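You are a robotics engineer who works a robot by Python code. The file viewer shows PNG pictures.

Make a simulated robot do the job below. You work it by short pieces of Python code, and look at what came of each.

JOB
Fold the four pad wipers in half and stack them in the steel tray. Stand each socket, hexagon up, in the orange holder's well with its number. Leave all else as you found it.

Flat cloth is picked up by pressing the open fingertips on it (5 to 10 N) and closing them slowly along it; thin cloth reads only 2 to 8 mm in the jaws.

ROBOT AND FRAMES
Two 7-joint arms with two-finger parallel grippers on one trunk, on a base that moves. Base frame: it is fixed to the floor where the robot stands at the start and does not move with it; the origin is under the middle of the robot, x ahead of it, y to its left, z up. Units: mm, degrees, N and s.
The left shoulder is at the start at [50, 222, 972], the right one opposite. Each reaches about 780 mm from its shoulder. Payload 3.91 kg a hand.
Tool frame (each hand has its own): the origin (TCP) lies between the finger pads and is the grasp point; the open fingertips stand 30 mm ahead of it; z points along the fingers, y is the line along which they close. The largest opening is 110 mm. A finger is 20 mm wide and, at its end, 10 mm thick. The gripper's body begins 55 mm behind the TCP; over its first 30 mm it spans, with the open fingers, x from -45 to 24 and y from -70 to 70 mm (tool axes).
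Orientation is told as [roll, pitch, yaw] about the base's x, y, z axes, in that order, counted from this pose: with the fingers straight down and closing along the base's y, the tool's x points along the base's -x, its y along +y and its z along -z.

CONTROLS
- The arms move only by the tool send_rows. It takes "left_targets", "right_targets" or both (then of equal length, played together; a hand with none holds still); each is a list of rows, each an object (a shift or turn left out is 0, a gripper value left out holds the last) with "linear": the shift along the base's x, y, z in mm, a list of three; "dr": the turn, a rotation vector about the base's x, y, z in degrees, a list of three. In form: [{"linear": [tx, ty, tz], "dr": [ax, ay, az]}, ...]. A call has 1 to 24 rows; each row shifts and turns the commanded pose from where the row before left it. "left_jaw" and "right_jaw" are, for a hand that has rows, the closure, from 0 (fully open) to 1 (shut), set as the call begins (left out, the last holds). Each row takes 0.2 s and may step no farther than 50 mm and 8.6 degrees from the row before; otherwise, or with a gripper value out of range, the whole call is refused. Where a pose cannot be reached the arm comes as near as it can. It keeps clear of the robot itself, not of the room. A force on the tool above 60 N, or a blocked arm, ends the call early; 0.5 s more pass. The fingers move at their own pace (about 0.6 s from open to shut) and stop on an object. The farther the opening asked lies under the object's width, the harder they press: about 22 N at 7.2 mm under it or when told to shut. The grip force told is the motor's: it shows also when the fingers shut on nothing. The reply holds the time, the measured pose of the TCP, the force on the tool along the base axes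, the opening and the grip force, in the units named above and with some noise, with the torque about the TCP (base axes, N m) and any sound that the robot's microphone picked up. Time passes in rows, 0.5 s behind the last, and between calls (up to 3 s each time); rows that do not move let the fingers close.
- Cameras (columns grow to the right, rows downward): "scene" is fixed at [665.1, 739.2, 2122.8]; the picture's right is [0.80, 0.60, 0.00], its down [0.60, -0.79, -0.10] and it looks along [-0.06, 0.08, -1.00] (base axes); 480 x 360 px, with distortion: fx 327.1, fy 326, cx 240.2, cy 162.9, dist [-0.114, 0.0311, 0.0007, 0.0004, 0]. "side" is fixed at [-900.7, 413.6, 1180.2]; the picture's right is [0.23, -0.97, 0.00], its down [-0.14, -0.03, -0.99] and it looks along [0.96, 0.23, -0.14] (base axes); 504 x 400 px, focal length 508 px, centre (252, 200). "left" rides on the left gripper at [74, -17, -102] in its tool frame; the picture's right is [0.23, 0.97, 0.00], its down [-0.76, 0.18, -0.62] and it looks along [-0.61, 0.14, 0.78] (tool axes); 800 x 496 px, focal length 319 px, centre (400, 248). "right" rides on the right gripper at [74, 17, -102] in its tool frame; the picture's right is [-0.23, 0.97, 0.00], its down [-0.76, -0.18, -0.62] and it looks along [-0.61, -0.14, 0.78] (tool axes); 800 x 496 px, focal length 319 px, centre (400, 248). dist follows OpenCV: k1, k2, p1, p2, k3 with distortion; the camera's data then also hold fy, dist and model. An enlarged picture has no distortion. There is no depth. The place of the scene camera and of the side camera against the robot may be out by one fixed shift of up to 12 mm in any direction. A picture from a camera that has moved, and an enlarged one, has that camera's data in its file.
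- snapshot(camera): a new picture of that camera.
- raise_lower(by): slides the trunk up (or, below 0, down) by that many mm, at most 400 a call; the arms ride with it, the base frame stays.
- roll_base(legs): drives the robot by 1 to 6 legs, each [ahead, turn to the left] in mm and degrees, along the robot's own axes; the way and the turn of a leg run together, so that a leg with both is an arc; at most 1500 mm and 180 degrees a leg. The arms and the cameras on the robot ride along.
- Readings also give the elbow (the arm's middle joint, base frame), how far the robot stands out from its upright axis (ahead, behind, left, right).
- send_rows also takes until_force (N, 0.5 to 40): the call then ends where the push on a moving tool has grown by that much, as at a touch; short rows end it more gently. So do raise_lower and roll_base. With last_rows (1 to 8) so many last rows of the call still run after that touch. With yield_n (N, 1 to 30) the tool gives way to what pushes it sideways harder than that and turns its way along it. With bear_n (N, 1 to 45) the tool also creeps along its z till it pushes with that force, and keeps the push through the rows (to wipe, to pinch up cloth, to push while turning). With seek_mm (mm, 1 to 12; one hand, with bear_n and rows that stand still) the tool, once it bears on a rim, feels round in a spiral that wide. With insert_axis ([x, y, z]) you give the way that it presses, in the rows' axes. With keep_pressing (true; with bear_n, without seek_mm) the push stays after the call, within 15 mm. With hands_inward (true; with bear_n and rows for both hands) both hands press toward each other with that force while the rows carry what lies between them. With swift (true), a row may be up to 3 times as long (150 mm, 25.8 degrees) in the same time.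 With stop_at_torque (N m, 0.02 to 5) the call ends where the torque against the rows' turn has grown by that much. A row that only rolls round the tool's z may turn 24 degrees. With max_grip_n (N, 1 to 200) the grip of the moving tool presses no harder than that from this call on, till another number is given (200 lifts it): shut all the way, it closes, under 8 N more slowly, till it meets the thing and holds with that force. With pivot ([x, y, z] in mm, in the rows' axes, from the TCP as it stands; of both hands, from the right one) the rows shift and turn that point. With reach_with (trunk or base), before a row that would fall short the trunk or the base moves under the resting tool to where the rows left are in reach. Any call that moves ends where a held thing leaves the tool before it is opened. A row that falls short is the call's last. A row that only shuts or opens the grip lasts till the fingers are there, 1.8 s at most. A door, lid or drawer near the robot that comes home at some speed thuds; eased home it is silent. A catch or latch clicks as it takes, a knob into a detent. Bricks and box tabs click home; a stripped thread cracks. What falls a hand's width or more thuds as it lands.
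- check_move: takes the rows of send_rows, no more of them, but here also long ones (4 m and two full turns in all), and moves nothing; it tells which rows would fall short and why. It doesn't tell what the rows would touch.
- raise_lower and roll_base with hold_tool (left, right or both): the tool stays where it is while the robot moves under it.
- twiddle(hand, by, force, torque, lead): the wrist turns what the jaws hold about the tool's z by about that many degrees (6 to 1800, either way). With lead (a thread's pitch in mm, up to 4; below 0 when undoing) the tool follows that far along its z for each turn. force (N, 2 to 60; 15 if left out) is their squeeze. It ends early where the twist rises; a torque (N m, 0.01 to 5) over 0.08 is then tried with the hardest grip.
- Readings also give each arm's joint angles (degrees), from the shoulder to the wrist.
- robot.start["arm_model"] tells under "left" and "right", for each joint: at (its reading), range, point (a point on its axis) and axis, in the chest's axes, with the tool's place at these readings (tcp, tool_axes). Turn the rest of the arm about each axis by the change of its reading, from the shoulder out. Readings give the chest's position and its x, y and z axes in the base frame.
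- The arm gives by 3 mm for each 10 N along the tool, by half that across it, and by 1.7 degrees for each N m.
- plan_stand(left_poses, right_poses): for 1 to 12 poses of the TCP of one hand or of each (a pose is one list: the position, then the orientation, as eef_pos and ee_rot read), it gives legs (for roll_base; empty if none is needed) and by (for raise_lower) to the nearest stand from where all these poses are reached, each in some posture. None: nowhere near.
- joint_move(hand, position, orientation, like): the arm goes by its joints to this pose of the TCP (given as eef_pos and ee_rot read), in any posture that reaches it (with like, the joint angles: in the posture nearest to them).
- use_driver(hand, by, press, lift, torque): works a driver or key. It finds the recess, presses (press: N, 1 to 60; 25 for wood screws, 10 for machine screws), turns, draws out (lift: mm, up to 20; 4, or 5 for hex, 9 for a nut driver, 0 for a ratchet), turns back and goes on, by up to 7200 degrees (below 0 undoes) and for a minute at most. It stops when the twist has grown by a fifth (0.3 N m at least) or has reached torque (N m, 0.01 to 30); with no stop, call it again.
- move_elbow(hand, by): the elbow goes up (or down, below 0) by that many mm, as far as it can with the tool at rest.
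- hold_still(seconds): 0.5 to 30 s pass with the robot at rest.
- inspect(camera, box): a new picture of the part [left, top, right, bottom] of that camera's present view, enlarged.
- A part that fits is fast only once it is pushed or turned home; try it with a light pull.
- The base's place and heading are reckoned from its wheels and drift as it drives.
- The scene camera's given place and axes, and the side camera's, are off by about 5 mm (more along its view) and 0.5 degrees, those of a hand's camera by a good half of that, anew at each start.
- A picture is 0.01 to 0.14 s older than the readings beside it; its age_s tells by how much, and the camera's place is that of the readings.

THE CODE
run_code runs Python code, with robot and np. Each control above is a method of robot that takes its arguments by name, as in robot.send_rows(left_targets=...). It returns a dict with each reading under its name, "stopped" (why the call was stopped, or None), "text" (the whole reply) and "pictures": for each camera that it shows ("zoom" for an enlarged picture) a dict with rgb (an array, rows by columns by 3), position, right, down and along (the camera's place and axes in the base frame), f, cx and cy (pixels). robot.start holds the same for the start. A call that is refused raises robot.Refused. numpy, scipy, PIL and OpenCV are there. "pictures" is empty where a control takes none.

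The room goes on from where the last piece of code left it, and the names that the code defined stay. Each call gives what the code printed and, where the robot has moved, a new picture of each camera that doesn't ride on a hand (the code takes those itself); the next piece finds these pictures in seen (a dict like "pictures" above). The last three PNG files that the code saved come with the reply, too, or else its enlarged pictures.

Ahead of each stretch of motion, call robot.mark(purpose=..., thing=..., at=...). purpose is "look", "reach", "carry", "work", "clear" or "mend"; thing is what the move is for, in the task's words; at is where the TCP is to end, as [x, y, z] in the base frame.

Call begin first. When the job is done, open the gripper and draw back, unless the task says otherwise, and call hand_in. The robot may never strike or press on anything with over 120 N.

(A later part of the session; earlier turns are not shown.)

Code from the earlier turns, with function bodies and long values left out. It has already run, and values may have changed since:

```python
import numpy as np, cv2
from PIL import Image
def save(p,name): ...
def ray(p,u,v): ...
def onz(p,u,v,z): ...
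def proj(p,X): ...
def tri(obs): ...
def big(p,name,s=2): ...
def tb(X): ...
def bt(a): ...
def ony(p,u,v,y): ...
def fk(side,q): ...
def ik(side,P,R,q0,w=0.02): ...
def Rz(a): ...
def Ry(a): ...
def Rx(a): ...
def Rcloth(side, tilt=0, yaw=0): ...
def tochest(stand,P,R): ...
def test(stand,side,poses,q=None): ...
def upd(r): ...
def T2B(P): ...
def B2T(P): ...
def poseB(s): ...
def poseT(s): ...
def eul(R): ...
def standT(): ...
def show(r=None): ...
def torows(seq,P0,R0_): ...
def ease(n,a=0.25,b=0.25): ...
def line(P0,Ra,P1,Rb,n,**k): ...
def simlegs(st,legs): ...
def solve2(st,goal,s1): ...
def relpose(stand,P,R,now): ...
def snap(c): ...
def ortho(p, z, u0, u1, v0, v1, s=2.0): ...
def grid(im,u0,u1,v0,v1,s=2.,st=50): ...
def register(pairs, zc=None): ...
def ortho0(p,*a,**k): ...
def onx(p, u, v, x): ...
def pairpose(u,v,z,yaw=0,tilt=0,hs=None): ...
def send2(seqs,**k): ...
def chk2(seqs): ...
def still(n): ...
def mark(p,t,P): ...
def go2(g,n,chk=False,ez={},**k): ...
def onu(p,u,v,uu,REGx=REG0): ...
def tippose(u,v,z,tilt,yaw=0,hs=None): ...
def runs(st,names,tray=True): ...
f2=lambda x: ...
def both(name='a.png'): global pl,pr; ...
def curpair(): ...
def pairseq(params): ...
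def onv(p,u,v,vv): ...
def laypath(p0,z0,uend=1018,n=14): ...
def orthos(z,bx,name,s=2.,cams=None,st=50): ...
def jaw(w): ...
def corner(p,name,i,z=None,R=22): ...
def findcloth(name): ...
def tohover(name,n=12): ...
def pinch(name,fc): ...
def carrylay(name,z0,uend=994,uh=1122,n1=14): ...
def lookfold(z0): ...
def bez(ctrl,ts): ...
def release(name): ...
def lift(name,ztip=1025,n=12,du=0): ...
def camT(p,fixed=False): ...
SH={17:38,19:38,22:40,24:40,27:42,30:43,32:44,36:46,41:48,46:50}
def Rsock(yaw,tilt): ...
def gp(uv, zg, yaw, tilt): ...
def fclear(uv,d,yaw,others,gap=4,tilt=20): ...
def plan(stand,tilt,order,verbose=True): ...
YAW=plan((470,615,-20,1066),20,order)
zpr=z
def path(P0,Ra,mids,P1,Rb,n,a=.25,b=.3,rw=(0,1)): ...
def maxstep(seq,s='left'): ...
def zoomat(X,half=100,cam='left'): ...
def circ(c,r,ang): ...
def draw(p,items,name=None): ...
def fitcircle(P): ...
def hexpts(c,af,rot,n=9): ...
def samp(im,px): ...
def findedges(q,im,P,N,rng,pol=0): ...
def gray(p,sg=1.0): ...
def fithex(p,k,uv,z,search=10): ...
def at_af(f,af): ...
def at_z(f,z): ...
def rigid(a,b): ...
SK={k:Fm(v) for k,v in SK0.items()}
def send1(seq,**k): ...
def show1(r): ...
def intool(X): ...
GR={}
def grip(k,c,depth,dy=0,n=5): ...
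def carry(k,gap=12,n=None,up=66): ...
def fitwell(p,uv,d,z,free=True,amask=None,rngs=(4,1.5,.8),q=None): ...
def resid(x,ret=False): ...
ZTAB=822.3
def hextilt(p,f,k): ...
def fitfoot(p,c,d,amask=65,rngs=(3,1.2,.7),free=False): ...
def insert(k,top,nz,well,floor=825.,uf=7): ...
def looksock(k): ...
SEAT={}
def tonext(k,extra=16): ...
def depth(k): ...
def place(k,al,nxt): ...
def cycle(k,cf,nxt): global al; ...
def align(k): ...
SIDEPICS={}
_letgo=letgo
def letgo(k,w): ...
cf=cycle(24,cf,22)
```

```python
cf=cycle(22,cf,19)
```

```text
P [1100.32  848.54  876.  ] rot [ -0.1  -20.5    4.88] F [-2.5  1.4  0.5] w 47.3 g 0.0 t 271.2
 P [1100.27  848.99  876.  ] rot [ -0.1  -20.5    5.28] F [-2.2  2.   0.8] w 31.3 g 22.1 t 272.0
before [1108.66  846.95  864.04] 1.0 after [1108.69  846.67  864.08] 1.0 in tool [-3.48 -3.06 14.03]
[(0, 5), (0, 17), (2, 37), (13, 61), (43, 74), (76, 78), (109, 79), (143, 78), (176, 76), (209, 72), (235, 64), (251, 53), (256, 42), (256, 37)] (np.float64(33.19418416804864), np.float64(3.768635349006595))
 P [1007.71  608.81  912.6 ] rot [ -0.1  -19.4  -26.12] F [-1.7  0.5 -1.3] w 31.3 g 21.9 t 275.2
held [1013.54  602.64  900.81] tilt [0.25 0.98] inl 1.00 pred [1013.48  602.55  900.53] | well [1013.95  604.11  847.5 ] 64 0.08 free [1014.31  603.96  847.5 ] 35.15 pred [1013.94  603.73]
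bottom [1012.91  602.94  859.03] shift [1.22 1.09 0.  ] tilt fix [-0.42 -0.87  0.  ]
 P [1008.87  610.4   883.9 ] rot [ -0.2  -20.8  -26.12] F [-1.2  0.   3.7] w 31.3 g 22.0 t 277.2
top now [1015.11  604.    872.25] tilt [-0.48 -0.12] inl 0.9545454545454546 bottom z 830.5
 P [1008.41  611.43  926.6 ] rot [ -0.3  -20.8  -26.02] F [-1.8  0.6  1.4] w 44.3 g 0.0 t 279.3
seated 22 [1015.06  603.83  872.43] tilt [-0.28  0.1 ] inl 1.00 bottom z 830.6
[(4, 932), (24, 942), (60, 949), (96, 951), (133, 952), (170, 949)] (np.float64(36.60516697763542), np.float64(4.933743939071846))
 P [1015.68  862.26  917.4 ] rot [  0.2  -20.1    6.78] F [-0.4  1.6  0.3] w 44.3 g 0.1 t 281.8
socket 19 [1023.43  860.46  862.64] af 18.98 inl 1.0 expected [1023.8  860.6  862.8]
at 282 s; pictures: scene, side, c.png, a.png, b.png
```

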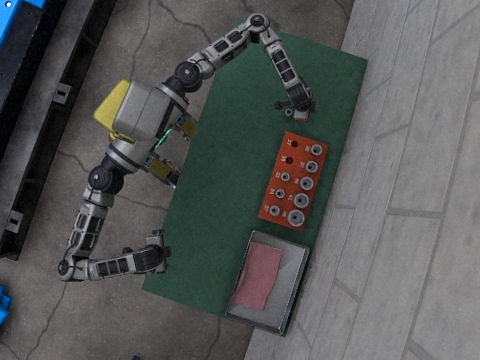

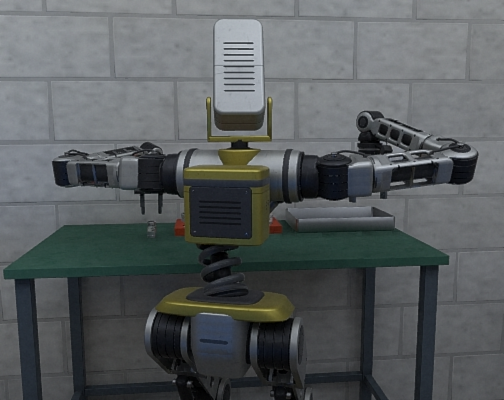

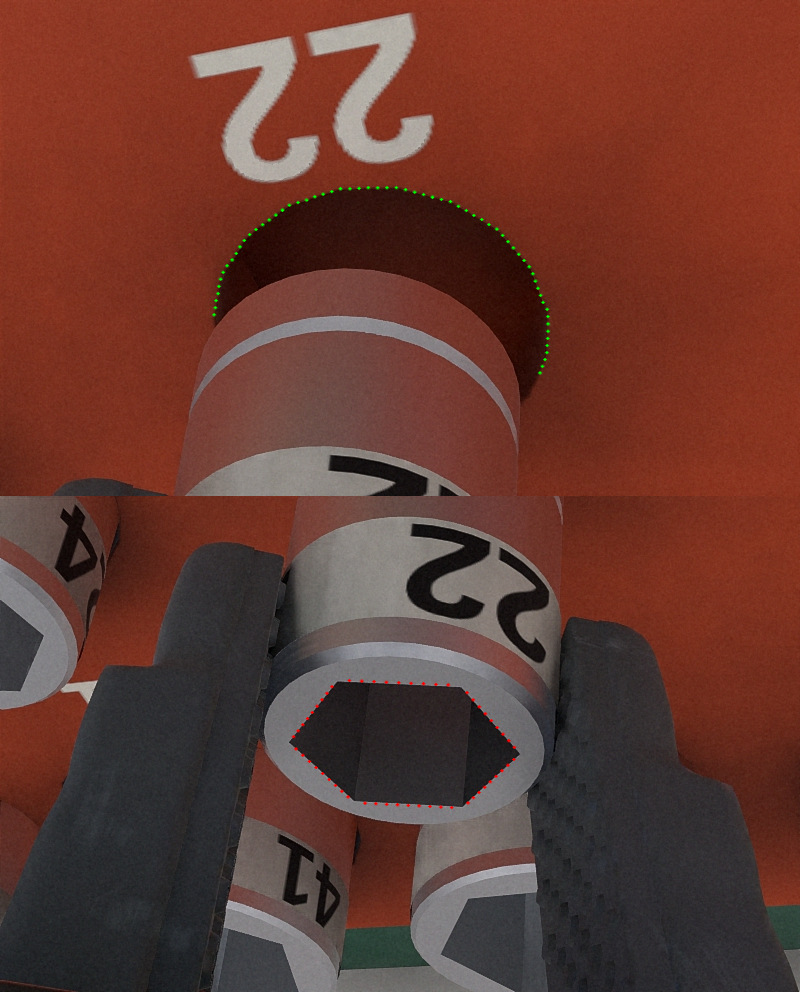

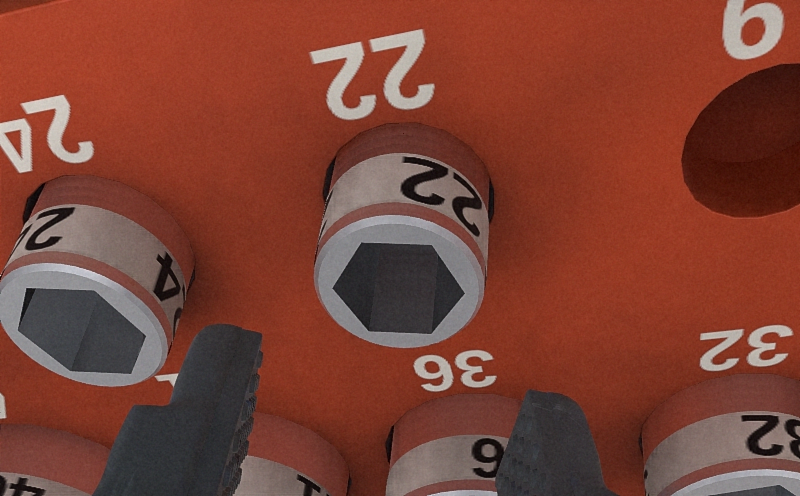

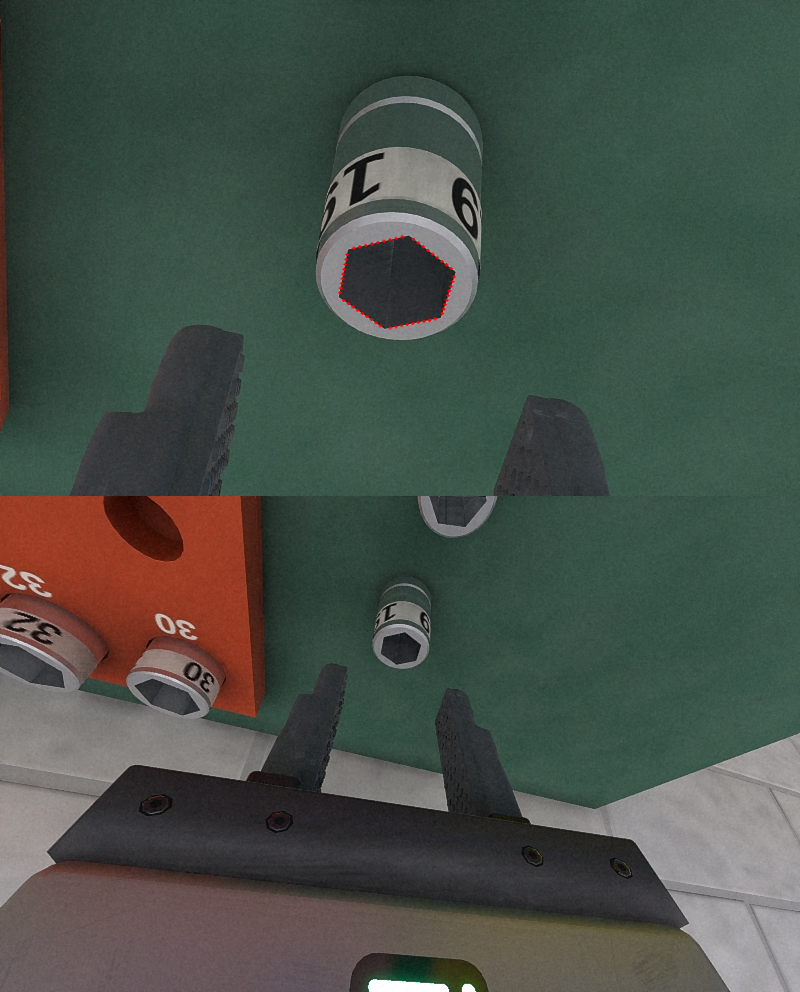

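```python
cf=cycle(19,cf,17)
```

```text
P [1015.34  861.96  875.6 ] rot [  0.2  -19.8    7.08] F [-1.8 -0.5  0.2] w 44.3 g 0.1 t 283.0
 P [1015.38  862.06  875.8 ] rot [  0.1  -19.9    7.18] F [-1.6 -0.5 -0.1] w 28.3 g 21.9 t 283.8
before [1023.53  860.82  862.79] 1.0 after [1023.64  860.05  862.79] 1.0 in tool [-3.04 -3.05 14.93]
[(0, 5), (0, 21), (3, 46), (23, 71), (56, 78), (90, 79), (124, 76), (157, 70), (178, 56), (184, 42), (184, 37)] (np.float64(33.86017388979145), np.float64(3.884600056385714))
 P [1008.04  677.93  913.  ] rot [ -0.1  -19.8  -18.22] F [-1.9  2.3 -0.3] w 28.3 g 22.2 t 286.3
held [1014.49  672.59  900.22] tilt [-0.39  0.19] inl 1.00 pred [1014.6   672.54  899.99] | well [1014.28  672.89  847.5 ] 67 0.10 free [1014.62  672.79  847.5 ] 31.23 pred [1014.08  672.53]
bottom [1014.43  672.43  859.73] shift [0.02 0.41 0.  ] tilt fix [ 0.22 -0.08  0.  ]
 P [1007.28  677.9   883.9 ] rot [  0.2  -20.3  -18.22] F [-3.1 -0.8  5.6] w 28.3 g 22.3 t 288.4
top now [1013.94  672.59  871.13] tilt [-0.16 -0.27] inl 1.0 bottom z 830.6
 P [1007.32  678.    926.6 ] rot [  0.1  -20.1  -18.22] F [-1.1  0.9 -0.6] w 41.2 g 0.0 t 290.5
seated 19 [1014.16  672.47  871.04] tilt [-0.3   0.16] inl 1.00 bottom z 830.5
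[(5, 934), (29, 946), (65, 951), (101, 952), (137, 948), (171, 938)] (np.float64(36.03935848266068), np.float64(4.879373441449105))
 P [949.29 860.25 915.9 ] rot [  0.3  -19.9    7.98] F [-0.5  0.7 -0.2] w 41.2 g 0.0 t 292.4
socket 17 [955.72 856.73 861.75] af 16.98 inl 1.0 expected [956.63 857.61 861.9 ]
at 292 s; pictures: scene, side, c.png, a.png, b.png
```

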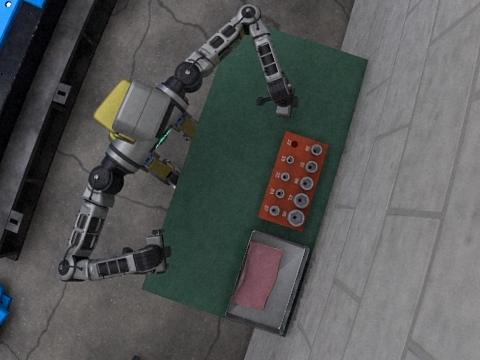

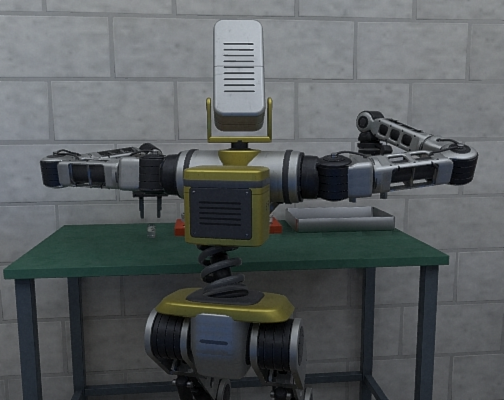

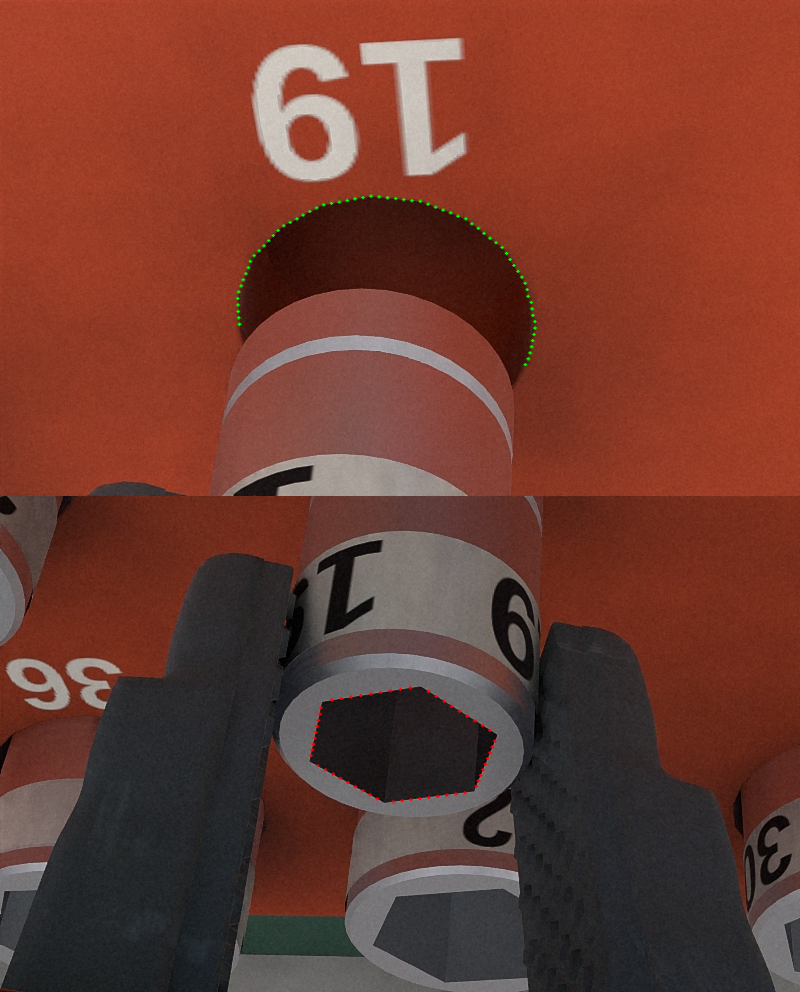

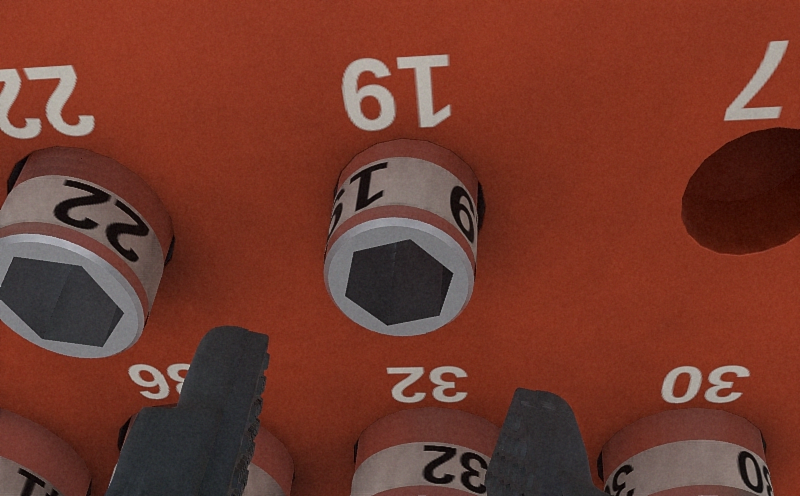

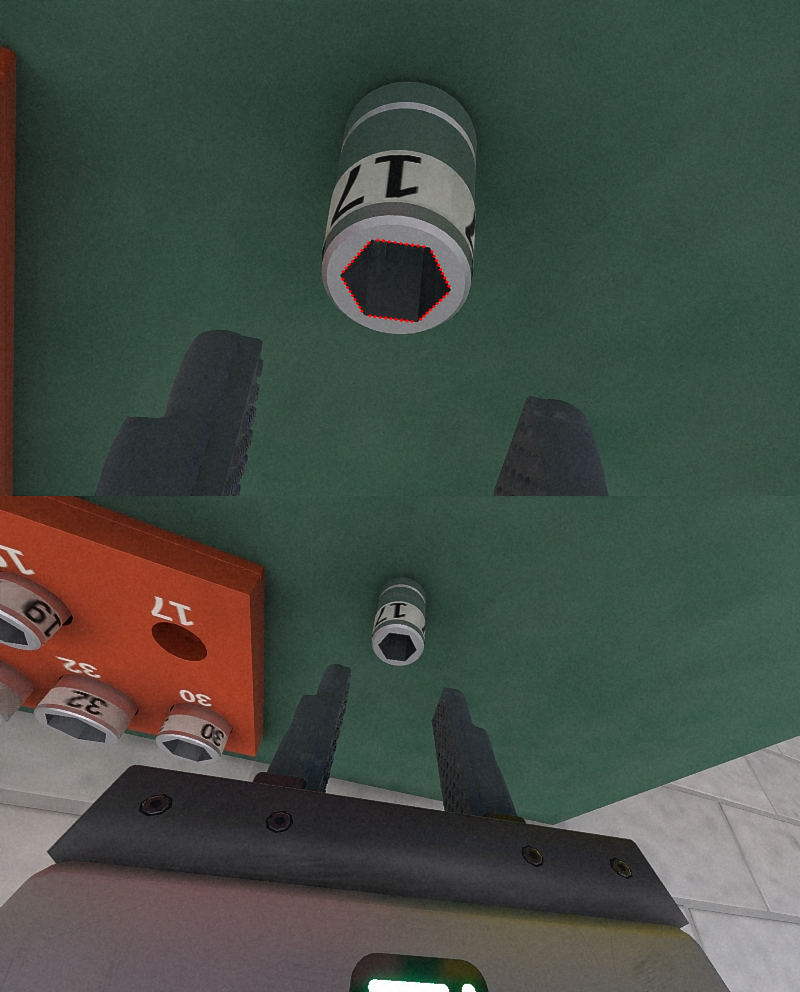

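```python
_carry=carry
def carry(k): return _carry(k,up=44)
cycle(17,cf,None)
save(SIDEPICS[17],'b.png')
```

```text
P [947.33 857.68 876.4 ] rot [ -0.2  -19.9    8.08] F [-1.   1.   0.5] w 41.2 g 0.1 t 293.9
 P [947.31 857.9  876.4 ] rot [ -0.1  -20.     8.08] F [-1.2  1.4  0.1] w 25.6 g 22.2 t 294.6
before [955.84 857.09 861.94] 1.0 after [955.78 855.98 861.98] 1.0 in tool [-2.69 -3.07 16.33]
[(0, 5), (0, 21), (8, 45), (33, 56), (61, 58), (89, 56), (114, 51), (126, 42), (127, 37)] (np.float64(28.012553163384826), np.float64(3.2041641752799057))
 P [1007.16  746.13  913.2 ] rot [  0.1  -19.7   -8.72] F [-0.9  0.4 -1.8] w 25.6 g 21.9 t 296.8
held [1014.51  741.9   899.07] tilt [0.53 0.1 ] inl 1.00 pred [1014.65  741.91  898.73] | well [1015.25  741.85  847.5 ] 66 0.07 free [1015.63  741.8   847.5 ] 28.71 pred [1014.23  741.33]
bottom [1014.52  742.39  859.4 ] shift [ 0.92 -0.56  0.  ] tilt fix [-0.71  0.02  0.  ]
STOP stopped in row 9 (left hand): the force on the tool changed by as much as was asked; the commanded pose now lies on the row's line, as far along as the tool got P [1008.22  745.83  884.2 ] rot [ -0.9  -20.2   -8.92] F [-1.2  0.5 -0.1] w 25.6 g 21.6 t 299.5
  | stopped in row 9 (left hand): the force on the tool changed by as much as was asked; the commanded pose now lies on the row's line, as far along as the tool got
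top now [1016.15  741.35  870.01] tilt [-0.47  0.11] inl 0.9696969696969697 bottom z 830.3
 P [1007.88  746.07  929.9 ] rot [ -0.9  -20.2   -8.92] F [-1.7  0.2 -0.3] w 38.5 g 0.2 t 301.1
seated 17 [1015.71  740.92  869.87] tilt [-0.34 -0.14] inl 1.00 bottom z 830.2
at 301 s; pictures: scene, side, c.png, a.png, b.png
```

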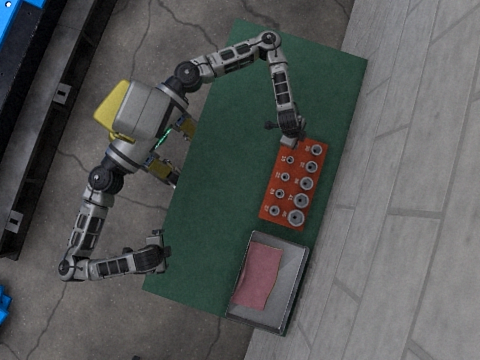

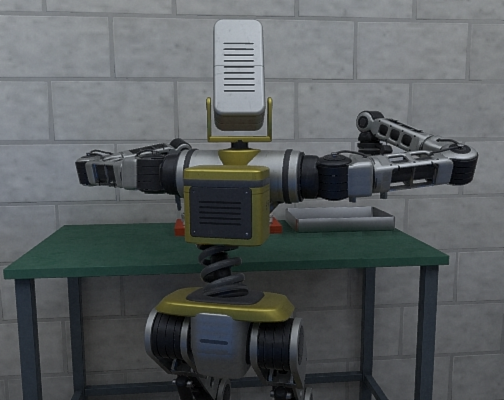

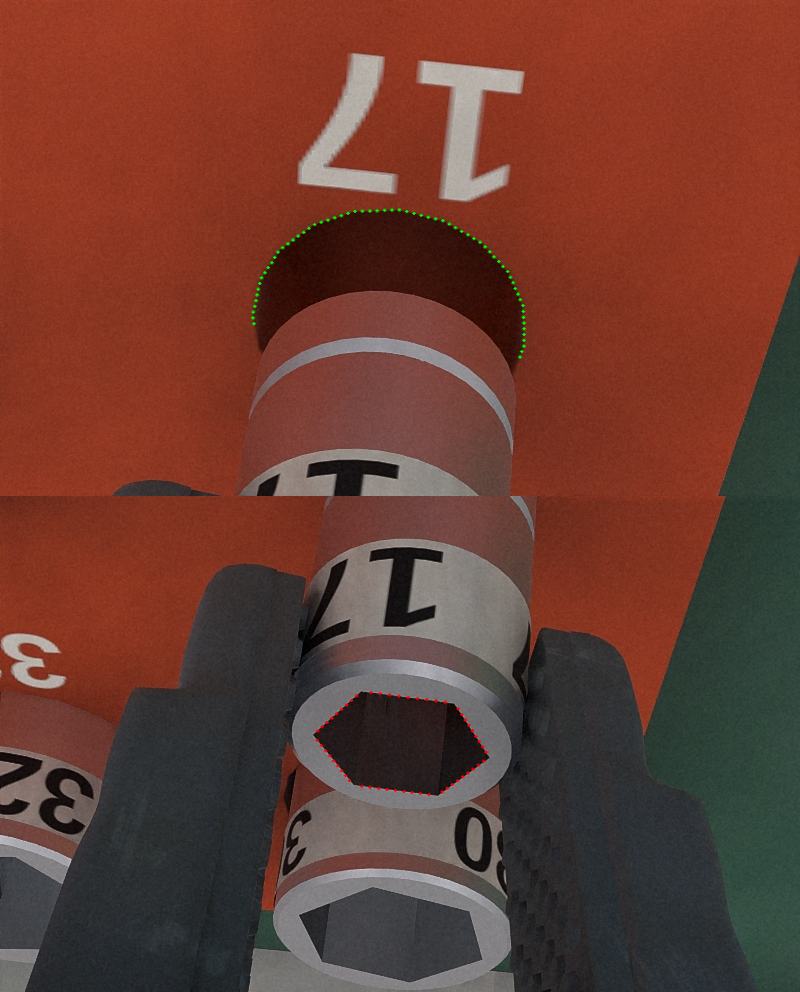

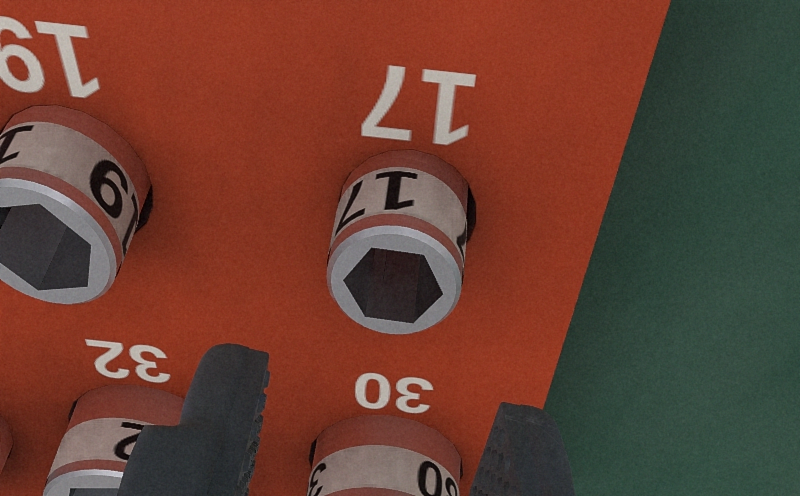

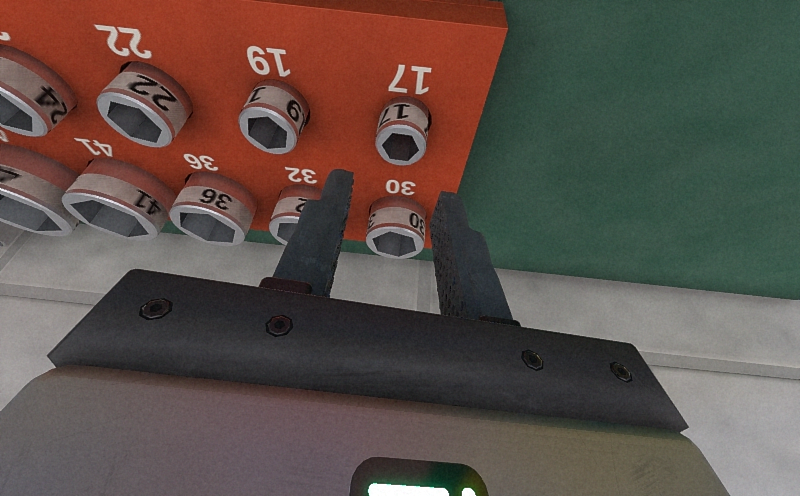

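```python
p27=SIDEPICS[27]; im=np.asarray(p27['rgb']).astype(np.uint8)[110:290,0:300]
Image.fromarray(im).resize((1200,720),Image.BICUBIC).save('a.png')
zt=robot.inspect(camera='scene',box=[225,235,295,320])['pictures']['zoom']
bx=(940,1130,50,360)
Image.fromarray(grid(ortho0(zt,846,*bx,s=3.),*bx,s=3.,st=25)).save('b.png')
pr=snap('right'); save(pr,'c.png')
```

```text
at 301 s; pictures: a.png, b.png, c.png
```

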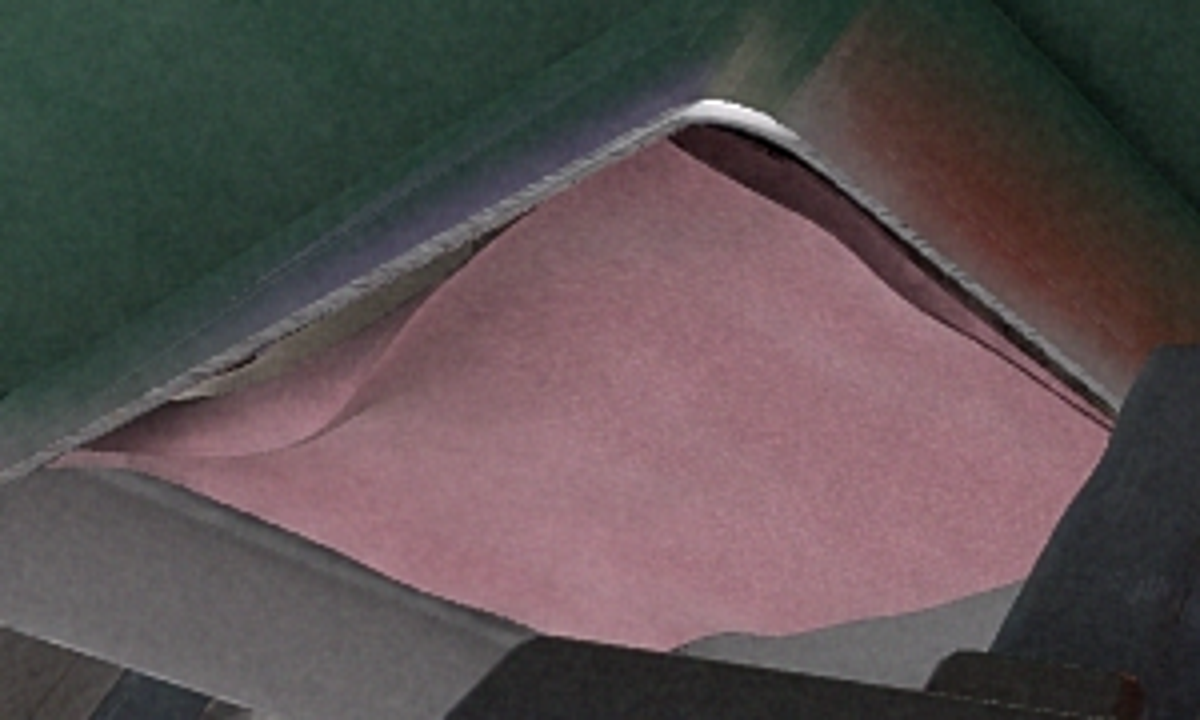

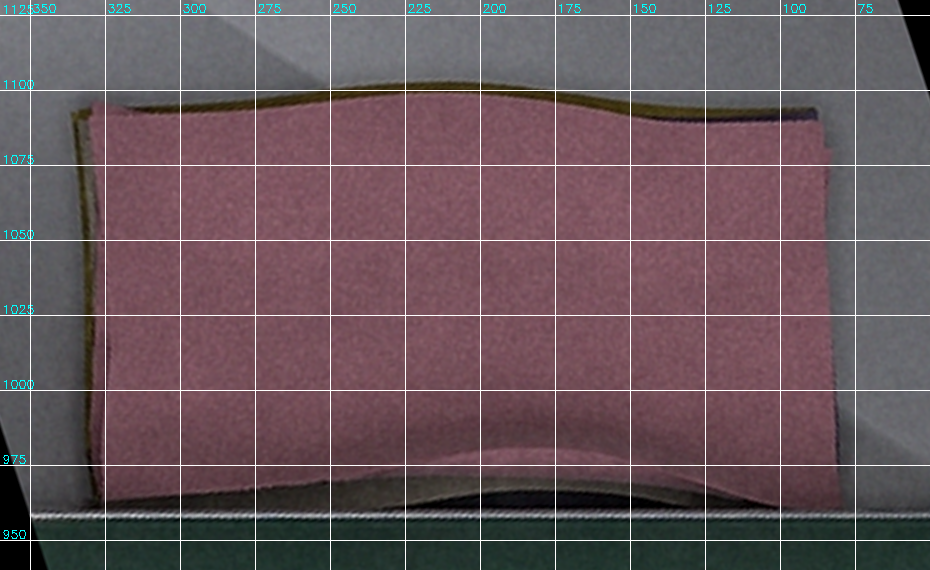

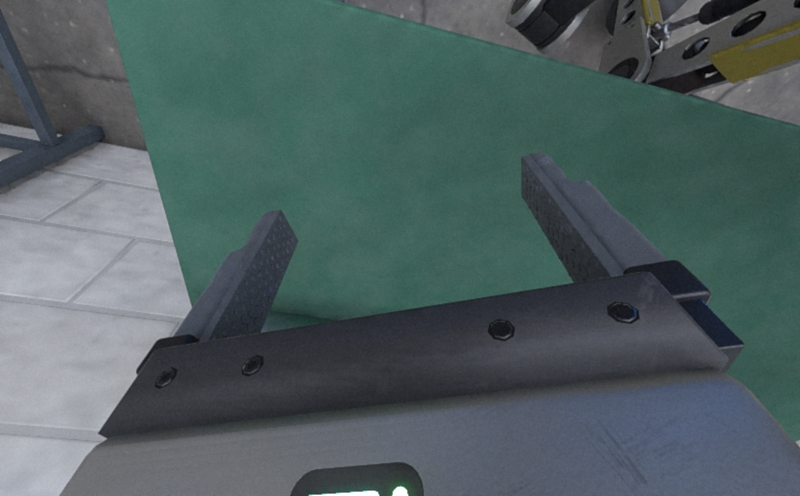

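```python
for a in [(670,140),(480,250),(400,330),(350,405),(320,435),(260,455),(200,457),(90,450)]:
    print(a,[onz(camT(p27),a[0]/4,110+a[1]/4,z)[:2].round(0).tolist() for z in (840,850,860,870)])
for a in [(285,0),(330,65),(400,140),(470,190),(520,240)]:
    print(a,[onz(camT(zpr),*a,z)[:2].round(0).tolist() for z in (840,850,860,870)])
```

```text
(670, 140) [[970.0, 313.0], [967.0, 327.0], [964.0, 340.0], [960.0, 354.0]]
(480, 250) [[972.0, 251.0], [968.0, 268.0], [965.0, 286.0], [961.0, 303.0]]
(400, 330) [[978.0, 206.0], [974.0, 227.0], [970.0, 247.0], [966.0, 267.0]]
(350, 405) [[987.0, 163.0], [983.0, 186.0], [978.0, 209.0], [974.0, 232.0]]
(320, 435) [[991.0, 140.0], [986.0, 165.0], [981.0, 189.0], [977.0, 214.0]]
(260, 455) [[989.0, 114.0], [984.0, 140.0], [980.0, 166.0], [975.0, 192.0]]
(200, 457) [[983.0, 96.0], [979.0, 124.0], [975.0, 151.0], [971.0, 178.0]]
(90, 450) [[971.0, 71.0], [967.0, 100.0], [964.0, 129.0], [961.0, 157.0]]
(285, 0) [[993.0, 184.0], [988.0, 186.0], [982.0, 189.0], [977.0, 191.0]]
(330, 65) [[994.0, 201.0], [989.0, 202.0], [983.0, 204.0], [978.0, 206.0]]
(400, 140) [[990.0, 226.0], [984.0, 226.0], [979.0, 226.0], [974.0, 227.0]]
(470, 190) [[979.0, 248.0], [975.0, 247.0], [970.0, 246.0], [965.0, 246.0]]
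(520, 240) [[974.0, 269.0], [970.0, 267.0], [965.0, 266.0], [961.0, 264.0]]
at 301 s; pictures: none, as the robot has not moved
```

```python
P0,Ra=poseT('left'); P1=np.array([810,860,1010.]); Rb=Rsock(0,0)
seq=path(P0,Ra,[P0+[-20,5,55]],P1,Rb,10,.25,.35); c=chk2({'left':seq}); print(c,maxstep(seq))
if 'every row' in c:
    mark('clear','sockets in the orange holder',P1)
    r=send1(seq,left_jaw=0); show(r)
zf=robot.inspect(camera='scene',box=[240,120,350,240])['pictures']['zoom']; big(zf,'a.png')
za2=robot.inspect(camera='scene',box=[205,220,335,345])['pictures']['zoom']; big(za2,'b.png')
print('holder corners at start (211,35),(336,73),(261,331),(129,288); seated bottoms',{k:round(float(SEAT[k][0][2]-(GR[k]['top']-ZTAB)),1) for k in SEAT})
```

```text
every row is in reach (np.float64(35.18427738980441), np.float64(3.12217969692878))
left [ 809.59  859.65 1009.3 ] [-0.1   0.    0.28] F [-2.4  1.1  0.2] w 109.6 g 0.0 q [  95.   92.  -61.  133.  115. -114.   67.]
right [ 674.88  225.59 1000.9 ] [-0.1   0.1  25.78] F [-0.2  1.3  1.4] w 110.0 g 0.0 q [ 102.   73.  -76.  122.  107. -110.    7.]
stand [ 463.9   617.44  -19.32 1062.7 ] t 303.4
  | left joints allow a turn about the tool's z of: [230.0, -100.0]
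  | stops so far: 1
holder corners at start (211,35),(336,73),(261,331),(129,288); seated bottoms {46: 830.9, 41: 830.9, 36: 830.8, 32: 830.8, 30: 830.5, 27: 830.9, 24: 830.6, 22: 830.6, 19: 830.5, 17: 830.2}
at 303 s; pictures: scene, side, a.png, b.png
```

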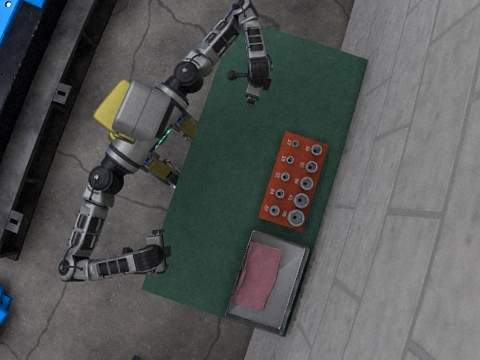

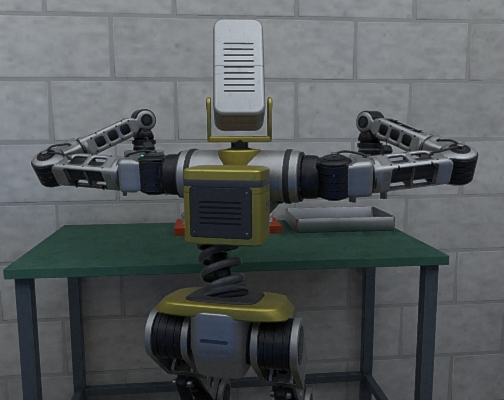

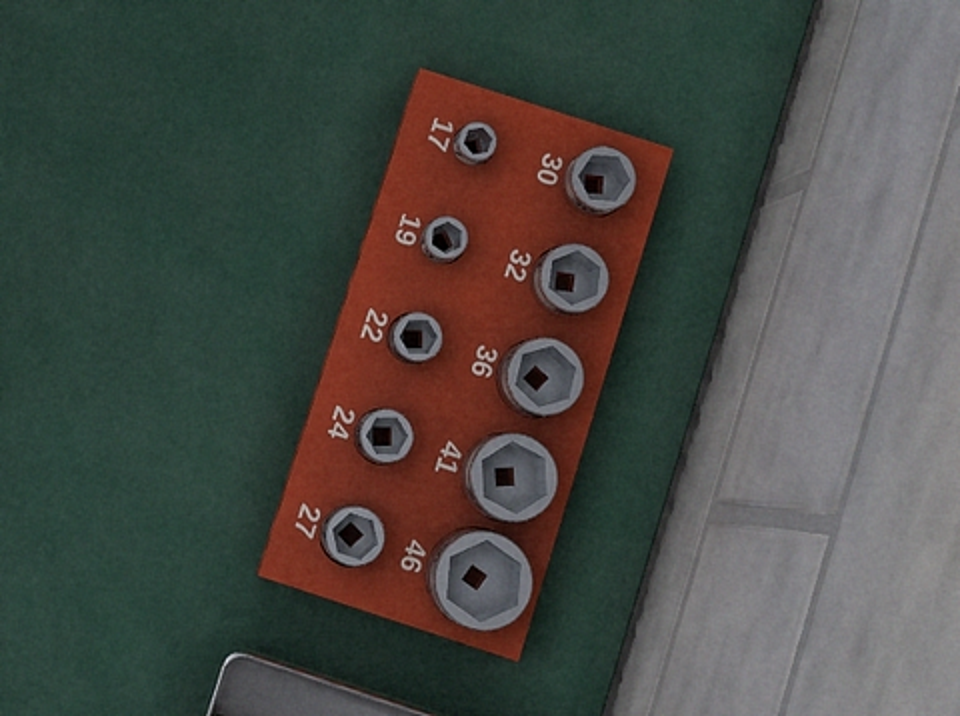

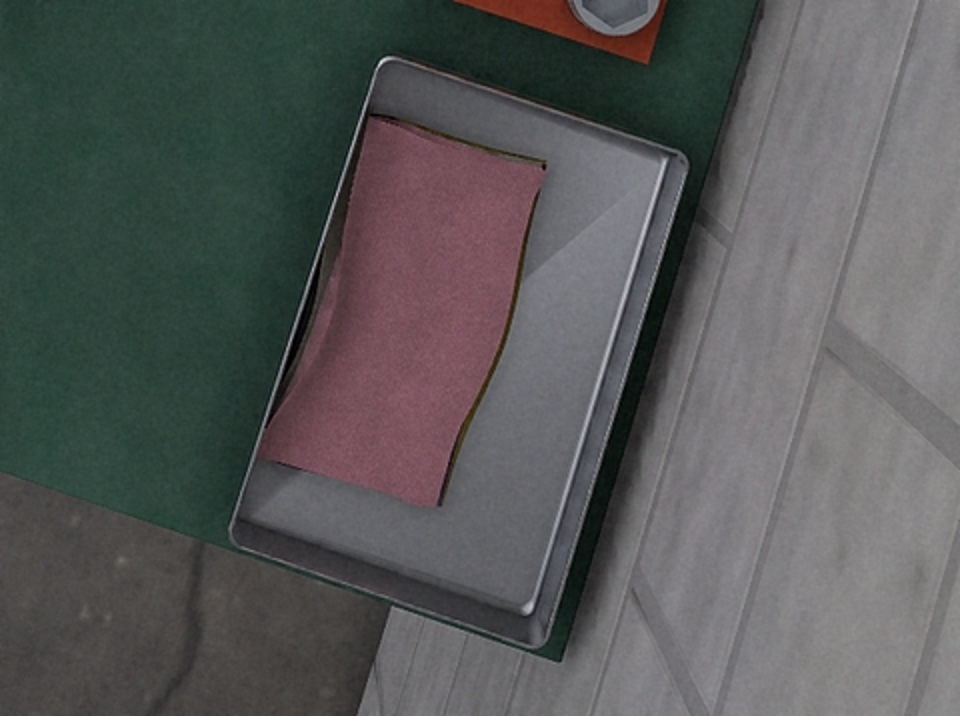

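Request:
hand_in()

```text
Handed in.
```

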